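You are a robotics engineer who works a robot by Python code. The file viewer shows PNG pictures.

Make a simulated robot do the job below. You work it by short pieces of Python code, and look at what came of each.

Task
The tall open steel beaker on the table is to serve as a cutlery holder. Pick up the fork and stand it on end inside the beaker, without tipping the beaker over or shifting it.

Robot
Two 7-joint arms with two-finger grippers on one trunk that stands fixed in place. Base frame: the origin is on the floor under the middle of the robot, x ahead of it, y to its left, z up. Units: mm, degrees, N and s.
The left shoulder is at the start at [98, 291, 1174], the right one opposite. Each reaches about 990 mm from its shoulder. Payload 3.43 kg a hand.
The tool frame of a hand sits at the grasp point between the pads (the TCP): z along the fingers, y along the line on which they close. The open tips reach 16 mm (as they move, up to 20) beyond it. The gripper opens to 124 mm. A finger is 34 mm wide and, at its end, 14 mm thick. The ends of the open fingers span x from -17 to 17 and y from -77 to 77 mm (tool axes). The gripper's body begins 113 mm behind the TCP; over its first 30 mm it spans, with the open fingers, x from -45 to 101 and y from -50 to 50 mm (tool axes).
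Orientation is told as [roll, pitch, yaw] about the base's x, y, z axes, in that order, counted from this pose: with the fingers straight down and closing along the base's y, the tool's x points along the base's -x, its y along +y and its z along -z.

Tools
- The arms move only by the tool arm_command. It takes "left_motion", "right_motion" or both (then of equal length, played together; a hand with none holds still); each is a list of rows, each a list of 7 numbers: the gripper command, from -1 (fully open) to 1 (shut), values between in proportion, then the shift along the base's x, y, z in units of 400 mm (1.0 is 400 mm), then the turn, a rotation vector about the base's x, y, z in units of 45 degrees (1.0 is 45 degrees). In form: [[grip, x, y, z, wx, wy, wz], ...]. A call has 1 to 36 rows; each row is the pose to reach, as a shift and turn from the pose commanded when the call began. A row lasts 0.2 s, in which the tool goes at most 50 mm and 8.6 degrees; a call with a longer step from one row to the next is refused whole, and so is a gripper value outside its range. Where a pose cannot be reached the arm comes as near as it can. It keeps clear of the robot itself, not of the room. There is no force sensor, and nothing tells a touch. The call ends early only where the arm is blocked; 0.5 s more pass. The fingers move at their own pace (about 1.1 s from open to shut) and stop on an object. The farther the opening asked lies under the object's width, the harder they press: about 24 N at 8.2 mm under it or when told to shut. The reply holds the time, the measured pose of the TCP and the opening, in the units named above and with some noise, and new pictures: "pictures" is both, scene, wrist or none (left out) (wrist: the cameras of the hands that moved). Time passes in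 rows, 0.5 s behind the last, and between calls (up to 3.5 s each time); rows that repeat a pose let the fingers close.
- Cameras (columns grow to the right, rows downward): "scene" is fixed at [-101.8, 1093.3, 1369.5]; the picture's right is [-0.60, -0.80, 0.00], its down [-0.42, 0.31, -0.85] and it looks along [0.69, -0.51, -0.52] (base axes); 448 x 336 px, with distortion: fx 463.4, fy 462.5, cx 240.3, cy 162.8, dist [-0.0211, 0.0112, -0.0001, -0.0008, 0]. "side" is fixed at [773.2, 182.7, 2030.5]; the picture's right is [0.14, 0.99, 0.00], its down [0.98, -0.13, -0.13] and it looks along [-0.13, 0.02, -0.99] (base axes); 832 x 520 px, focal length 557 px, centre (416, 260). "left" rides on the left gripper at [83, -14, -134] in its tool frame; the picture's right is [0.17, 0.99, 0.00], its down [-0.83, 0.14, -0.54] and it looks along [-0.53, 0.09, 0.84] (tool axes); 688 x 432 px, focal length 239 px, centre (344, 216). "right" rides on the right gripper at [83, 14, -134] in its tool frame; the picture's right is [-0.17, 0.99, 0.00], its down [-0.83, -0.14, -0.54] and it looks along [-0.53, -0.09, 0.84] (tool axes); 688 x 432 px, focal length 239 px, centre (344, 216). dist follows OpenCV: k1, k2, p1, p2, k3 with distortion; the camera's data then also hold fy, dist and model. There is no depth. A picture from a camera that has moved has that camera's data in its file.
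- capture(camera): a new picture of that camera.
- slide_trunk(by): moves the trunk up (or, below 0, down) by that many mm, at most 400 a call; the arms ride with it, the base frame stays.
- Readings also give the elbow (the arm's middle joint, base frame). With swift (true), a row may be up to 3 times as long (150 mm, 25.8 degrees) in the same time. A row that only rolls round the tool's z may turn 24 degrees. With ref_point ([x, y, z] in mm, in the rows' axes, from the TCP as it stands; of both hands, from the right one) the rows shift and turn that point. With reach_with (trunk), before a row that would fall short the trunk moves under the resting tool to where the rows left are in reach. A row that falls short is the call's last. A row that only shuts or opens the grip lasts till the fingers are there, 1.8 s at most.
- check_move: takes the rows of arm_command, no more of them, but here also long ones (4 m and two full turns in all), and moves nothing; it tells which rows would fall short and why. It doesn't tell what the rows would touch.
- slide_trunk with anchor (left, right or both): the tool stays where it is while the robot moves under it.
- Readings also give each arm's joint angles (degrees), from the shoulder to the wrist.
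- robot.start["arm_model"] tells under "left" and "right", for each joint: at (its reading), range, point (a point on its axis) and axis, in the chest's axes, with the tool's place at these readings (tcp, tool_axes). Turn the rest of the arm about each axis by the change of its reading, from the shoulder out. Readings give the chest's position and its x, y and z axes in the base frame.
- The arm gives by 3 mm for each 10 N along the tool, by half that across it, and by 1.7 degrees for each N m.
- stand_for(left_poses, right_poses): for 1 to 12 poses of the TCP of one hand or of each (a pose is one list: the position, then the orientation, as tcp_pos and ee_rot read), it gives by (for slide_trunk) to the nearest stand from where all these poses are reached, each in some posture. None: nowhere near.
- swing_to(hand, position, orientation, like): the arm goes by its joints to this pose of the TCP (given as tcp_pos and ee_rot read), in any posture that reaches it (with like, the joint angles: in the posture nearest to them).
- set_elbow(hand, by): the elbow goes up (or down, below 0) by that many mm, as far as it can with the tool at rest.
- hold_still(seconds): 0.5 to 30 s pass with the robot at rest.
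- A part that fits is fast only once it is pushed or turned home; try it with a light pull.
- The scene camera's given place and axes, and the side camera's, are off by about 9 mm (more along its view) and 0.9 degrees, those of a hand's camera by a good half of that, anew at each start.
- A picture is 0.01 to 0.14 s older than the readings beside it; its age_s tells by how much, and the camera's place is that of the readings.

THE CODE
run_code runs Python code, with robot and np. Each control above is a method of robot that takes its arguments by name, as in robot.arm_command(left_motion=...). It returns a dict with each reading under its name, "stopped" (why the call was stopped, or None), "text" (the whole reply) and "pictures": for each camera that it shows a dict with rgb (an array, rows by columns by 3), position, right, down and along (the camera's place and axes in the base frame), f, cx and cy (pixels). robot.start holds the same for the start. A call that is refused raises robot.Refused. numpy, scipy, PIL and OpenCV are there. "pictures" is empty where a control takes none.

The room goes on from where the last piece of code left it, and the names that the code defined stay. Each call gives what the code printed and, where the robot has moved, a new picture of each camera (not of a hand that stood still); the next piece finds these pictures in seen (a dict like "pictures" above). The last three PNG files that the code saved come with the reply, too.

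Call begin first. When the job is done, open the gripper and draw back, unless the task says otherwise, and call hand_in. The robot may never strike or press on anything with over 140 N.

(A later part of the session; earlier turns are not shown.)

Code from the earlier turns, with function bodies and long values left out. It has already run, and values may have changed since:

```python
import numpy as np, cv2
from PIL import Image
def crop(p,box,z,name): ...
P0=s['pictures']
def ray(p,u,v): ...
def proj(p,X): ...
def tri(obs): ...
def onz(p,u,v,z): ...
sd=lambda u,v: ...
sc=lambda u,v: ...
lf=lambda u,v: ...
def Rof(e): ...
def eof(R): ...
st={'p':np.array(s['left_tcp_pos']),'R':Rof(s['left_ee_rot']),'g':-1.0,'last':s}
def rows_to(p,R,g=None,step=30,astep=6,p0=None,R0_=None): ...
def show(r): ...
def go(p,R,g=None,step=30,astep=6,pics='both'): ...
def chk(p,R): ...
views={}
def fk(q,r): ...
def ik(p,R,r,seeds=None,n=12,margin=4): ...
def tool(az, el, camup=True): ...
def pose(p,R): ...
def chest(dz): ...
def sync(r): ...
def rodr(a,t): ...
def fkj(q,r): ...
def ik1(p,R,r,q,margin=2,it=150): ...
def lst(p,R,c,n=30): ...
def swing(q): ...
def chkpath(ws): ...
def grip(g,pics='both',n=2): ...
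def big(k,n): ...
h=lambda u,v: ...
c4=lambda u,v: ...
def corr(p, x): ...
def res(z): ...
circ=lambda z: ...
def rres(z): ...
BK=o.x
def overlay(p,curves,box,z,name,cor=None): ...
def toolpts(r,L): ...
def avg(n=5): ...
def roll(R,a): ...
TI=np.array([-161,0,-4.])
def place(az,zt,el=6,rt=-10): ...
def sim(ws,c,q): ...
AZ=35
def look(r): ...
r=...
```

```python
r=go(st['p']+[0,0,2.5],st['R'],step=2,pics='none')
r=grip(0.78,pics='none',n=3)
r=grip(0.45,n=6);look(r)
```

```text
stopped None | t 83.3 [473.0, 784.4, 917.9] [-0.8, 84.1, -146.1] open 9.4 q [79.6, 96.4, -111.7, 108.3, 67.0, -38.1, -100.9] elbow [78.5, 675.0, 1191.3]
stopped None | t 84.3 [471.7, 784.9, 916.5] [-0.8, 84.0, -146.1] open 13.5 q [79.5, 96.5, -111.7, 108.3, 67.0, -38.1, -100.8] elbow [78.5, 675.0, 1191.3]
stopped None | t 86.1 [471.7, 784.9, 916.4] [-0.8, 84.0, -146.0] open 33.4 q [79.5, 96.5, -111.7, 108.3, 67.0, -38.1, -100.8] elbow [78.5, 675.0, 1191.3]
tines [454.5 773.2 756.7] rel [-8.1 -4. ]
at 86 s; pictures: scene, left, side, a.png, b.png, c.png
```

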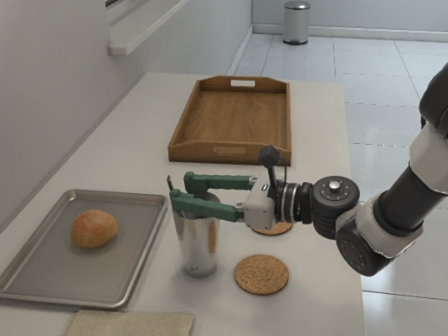

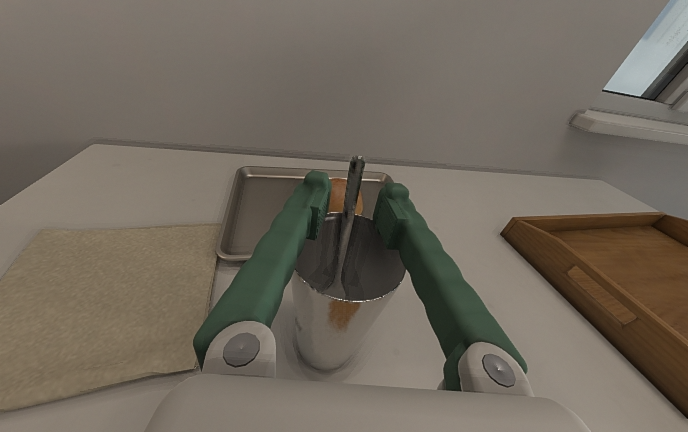

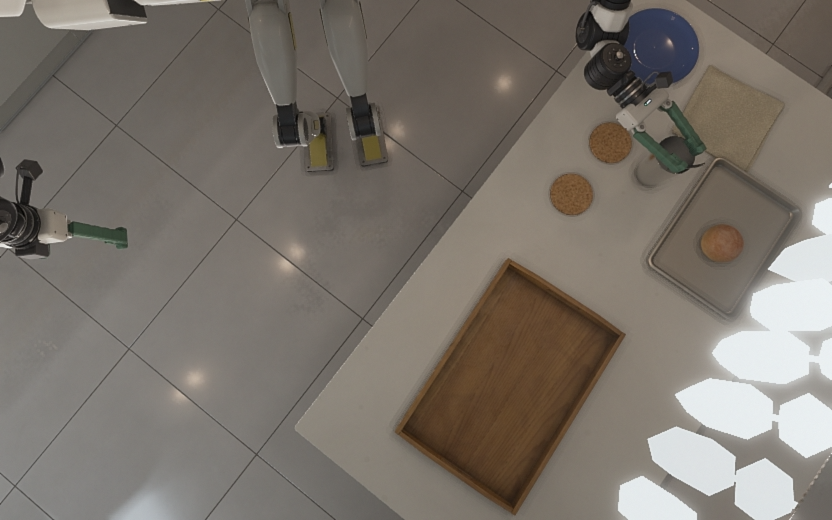

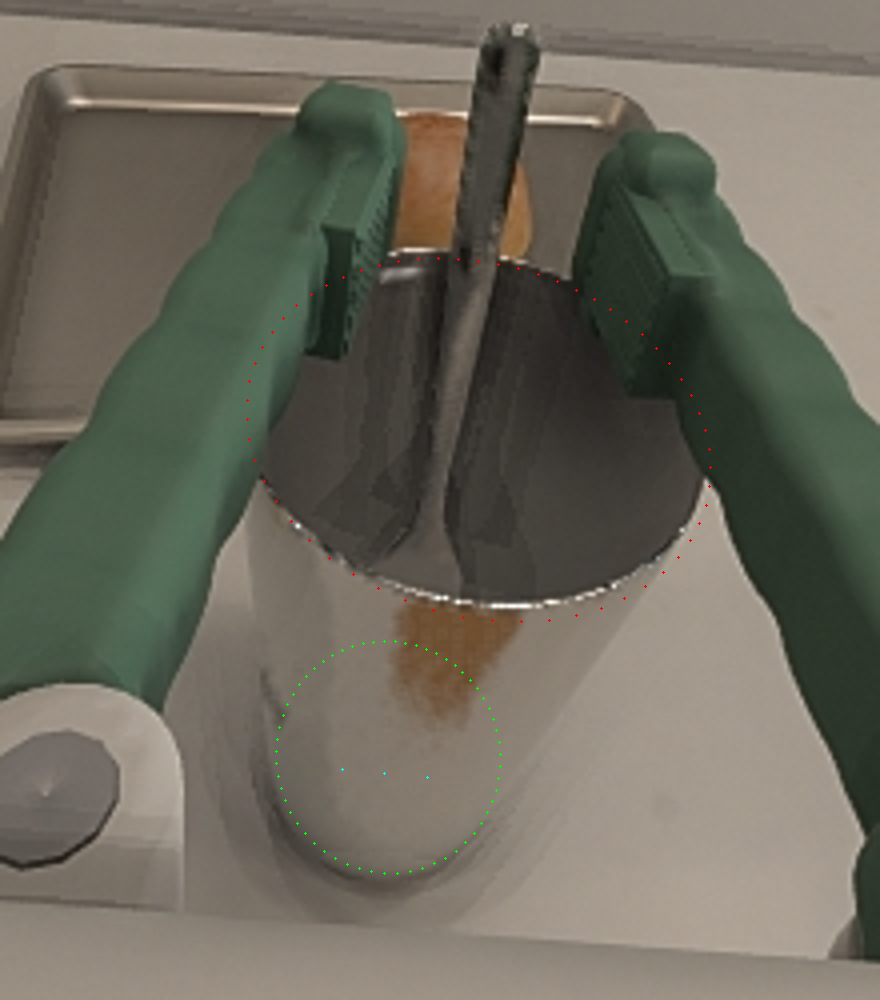

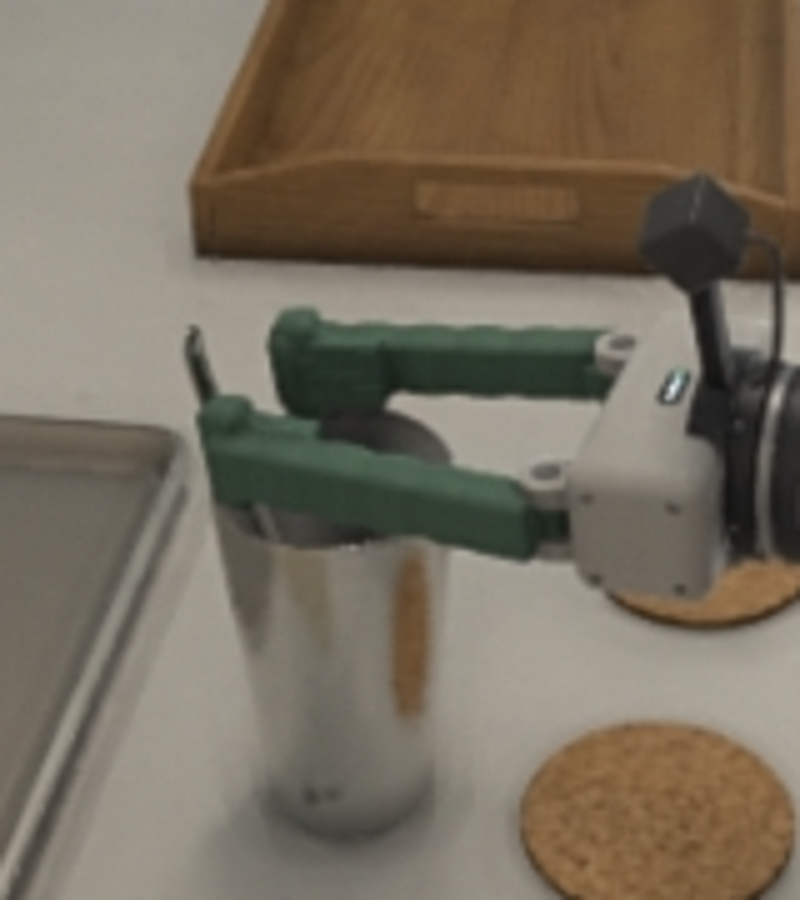

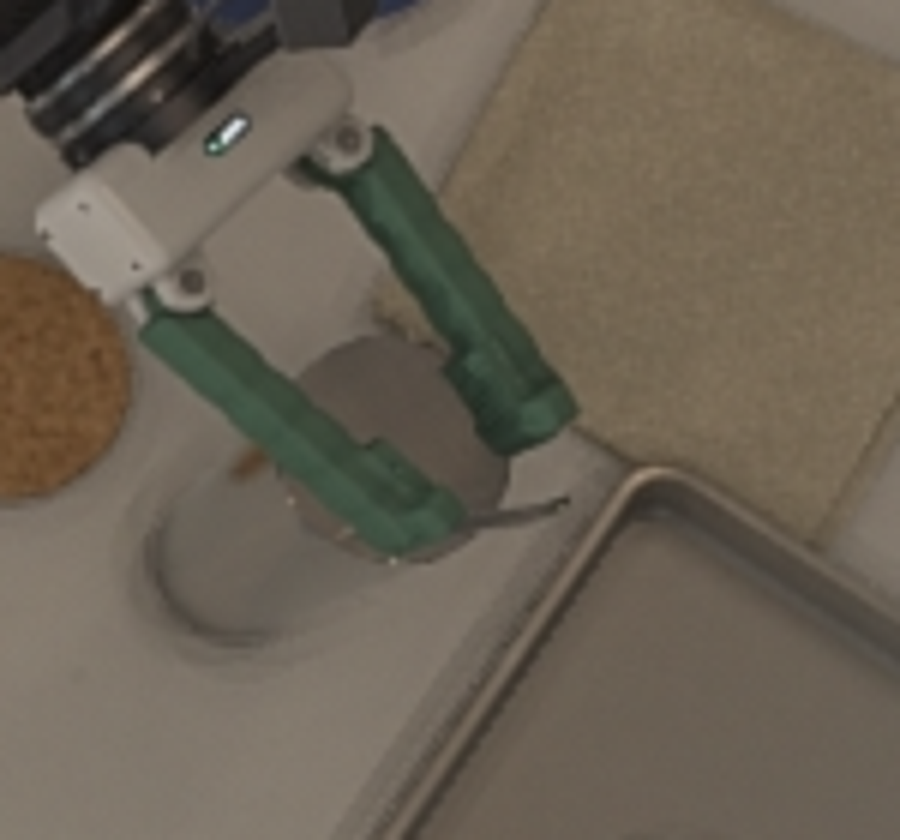

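```python
a=np.array([np.cos(np.radians(AZ)),np.sin(np.radians(AZ)),0])
W=[(st['p']-10*a+[0,0,30],st['R']),(st['p']-10*a+[0,0,170],st['R']),(np.array([640,600,1110.]),st['R'])]
t=chkpath(W)
r=go(*W[0],step=8,pics='none')
r=go(*W[1],g=-1.0,step=20,pics='wrist');views['n']=(r['pictures']['left'],r)
if 'every row' in t: r=go(*W[2],step=25,pics='none')
r=robot.hold_still(seconds=3)
E={c:robot.capture(camera=c)['pictures'][c] for c in ('scene','side')}
def pair(c,box,z,n):
    ims=[Image.fromarray(P[c]['rgb']).crop(box).resize(((box[2]-box[0])*z,(box[3]-box[1])*z),Image.BICUBIC) for P in (P0,E)]
    Image.fromarray(np.hstack([np.array(i) for i in ims])).save(n)
pair('scene',(150,160,240,290),6,'a.png');pair('side',(625,125,715,200),7,'b.png')
overlay(views['n'][0],[(circ(BK)[::12],(255,0,0))],(250,250,420,400),5,'c.png')
```

```text
every row is in reach
stopped None | t 87.4 [462.4, 779.4, 946.7] [-1.0, 83.9, -146.3] open 33.4 q [79.7, 101.2, -109.2, 113.6, 64.6, -37.9, -102.1] elbow [59.4, 675.1, 1212.6]
stopped None | t 89.3 [463.2, 779.4, 1086.7] [-1.6, 83.9, -146.6] open 124.0 q [84.8, 119.8, -89.6, 125.3, 33.2, -39.6, -89.4] elbow [-35.1, 640.5, 1293.1]
stopped None | t 92.0 [640.0, 601.2, 1109.2] [-2.0, 83.7, -147.0] open 124.0 q [89.8, 84.1, -69.5, 126.7, 24.9, -75.7, -108.5] elbow [157.5, 672.2, 1161.6]
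at 95 s; pictures: scene, left, side, a.png, b.png, c.png
```

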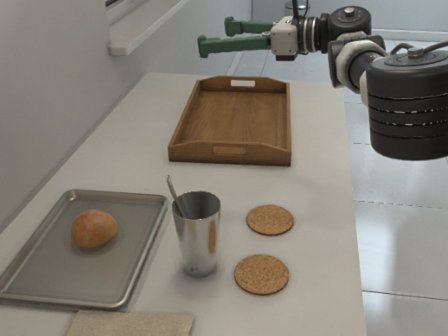

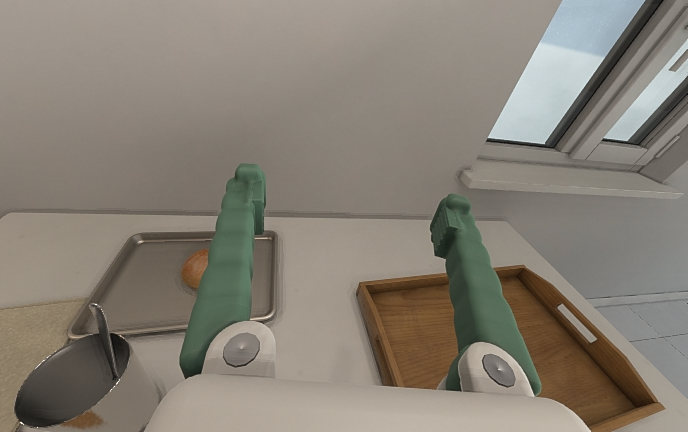

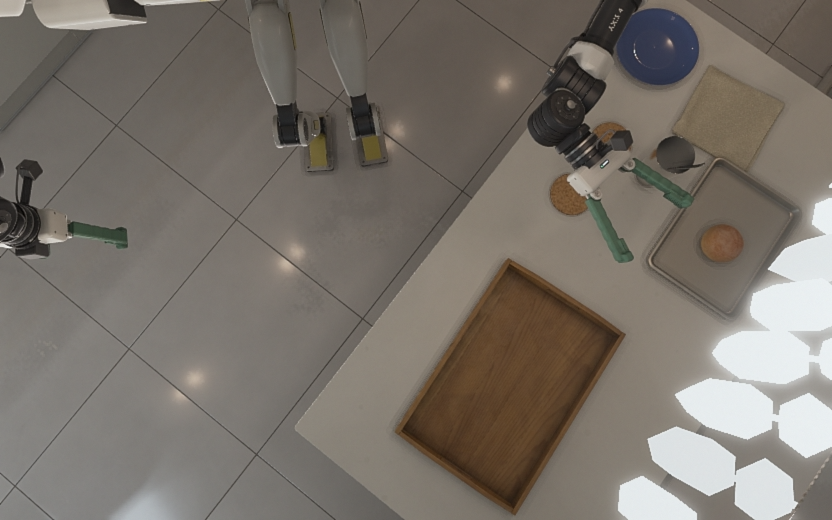

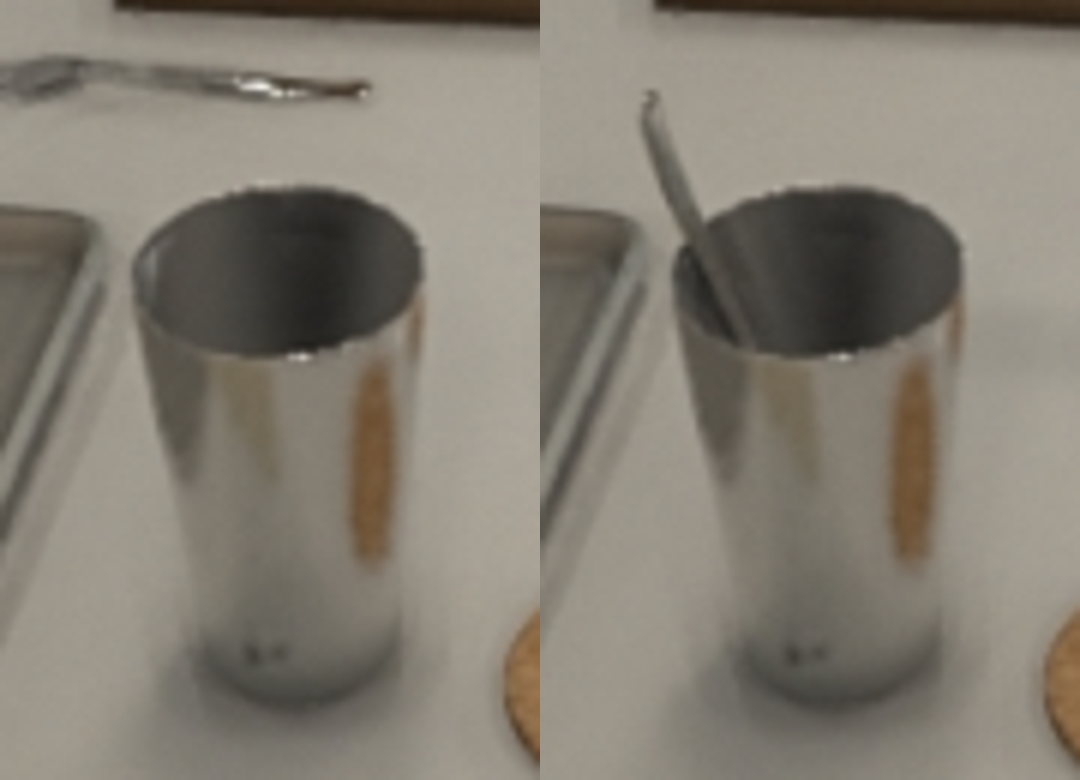

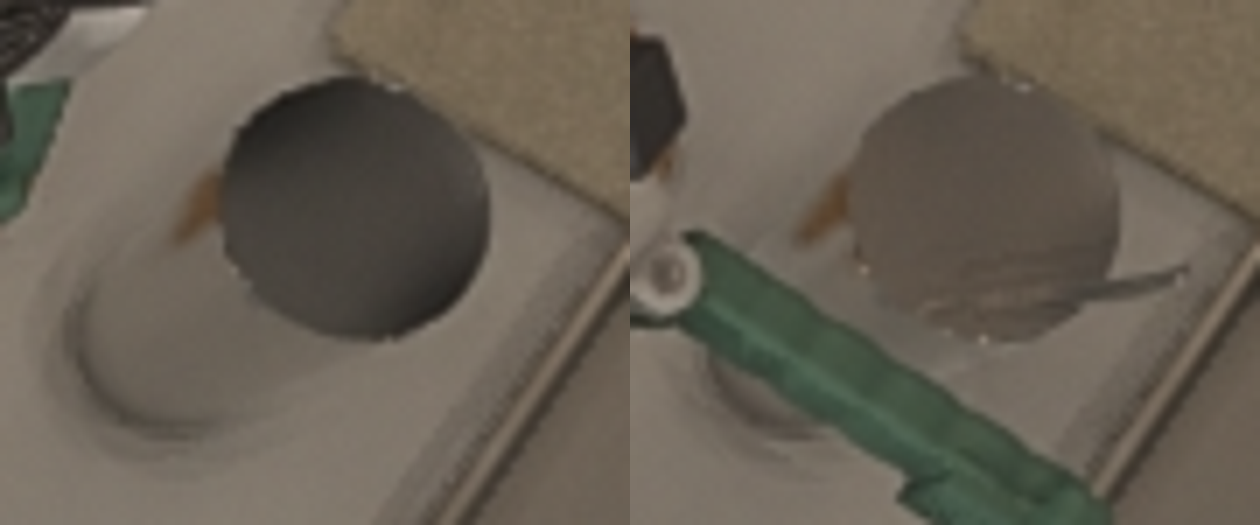

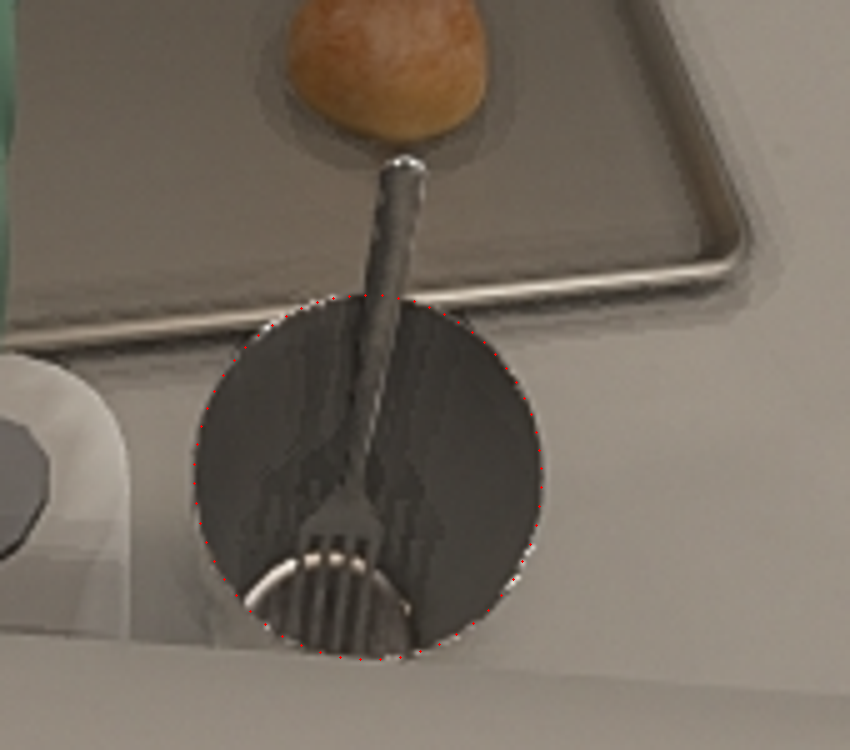

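Request:
hand_in()

```text
Handed in.
```

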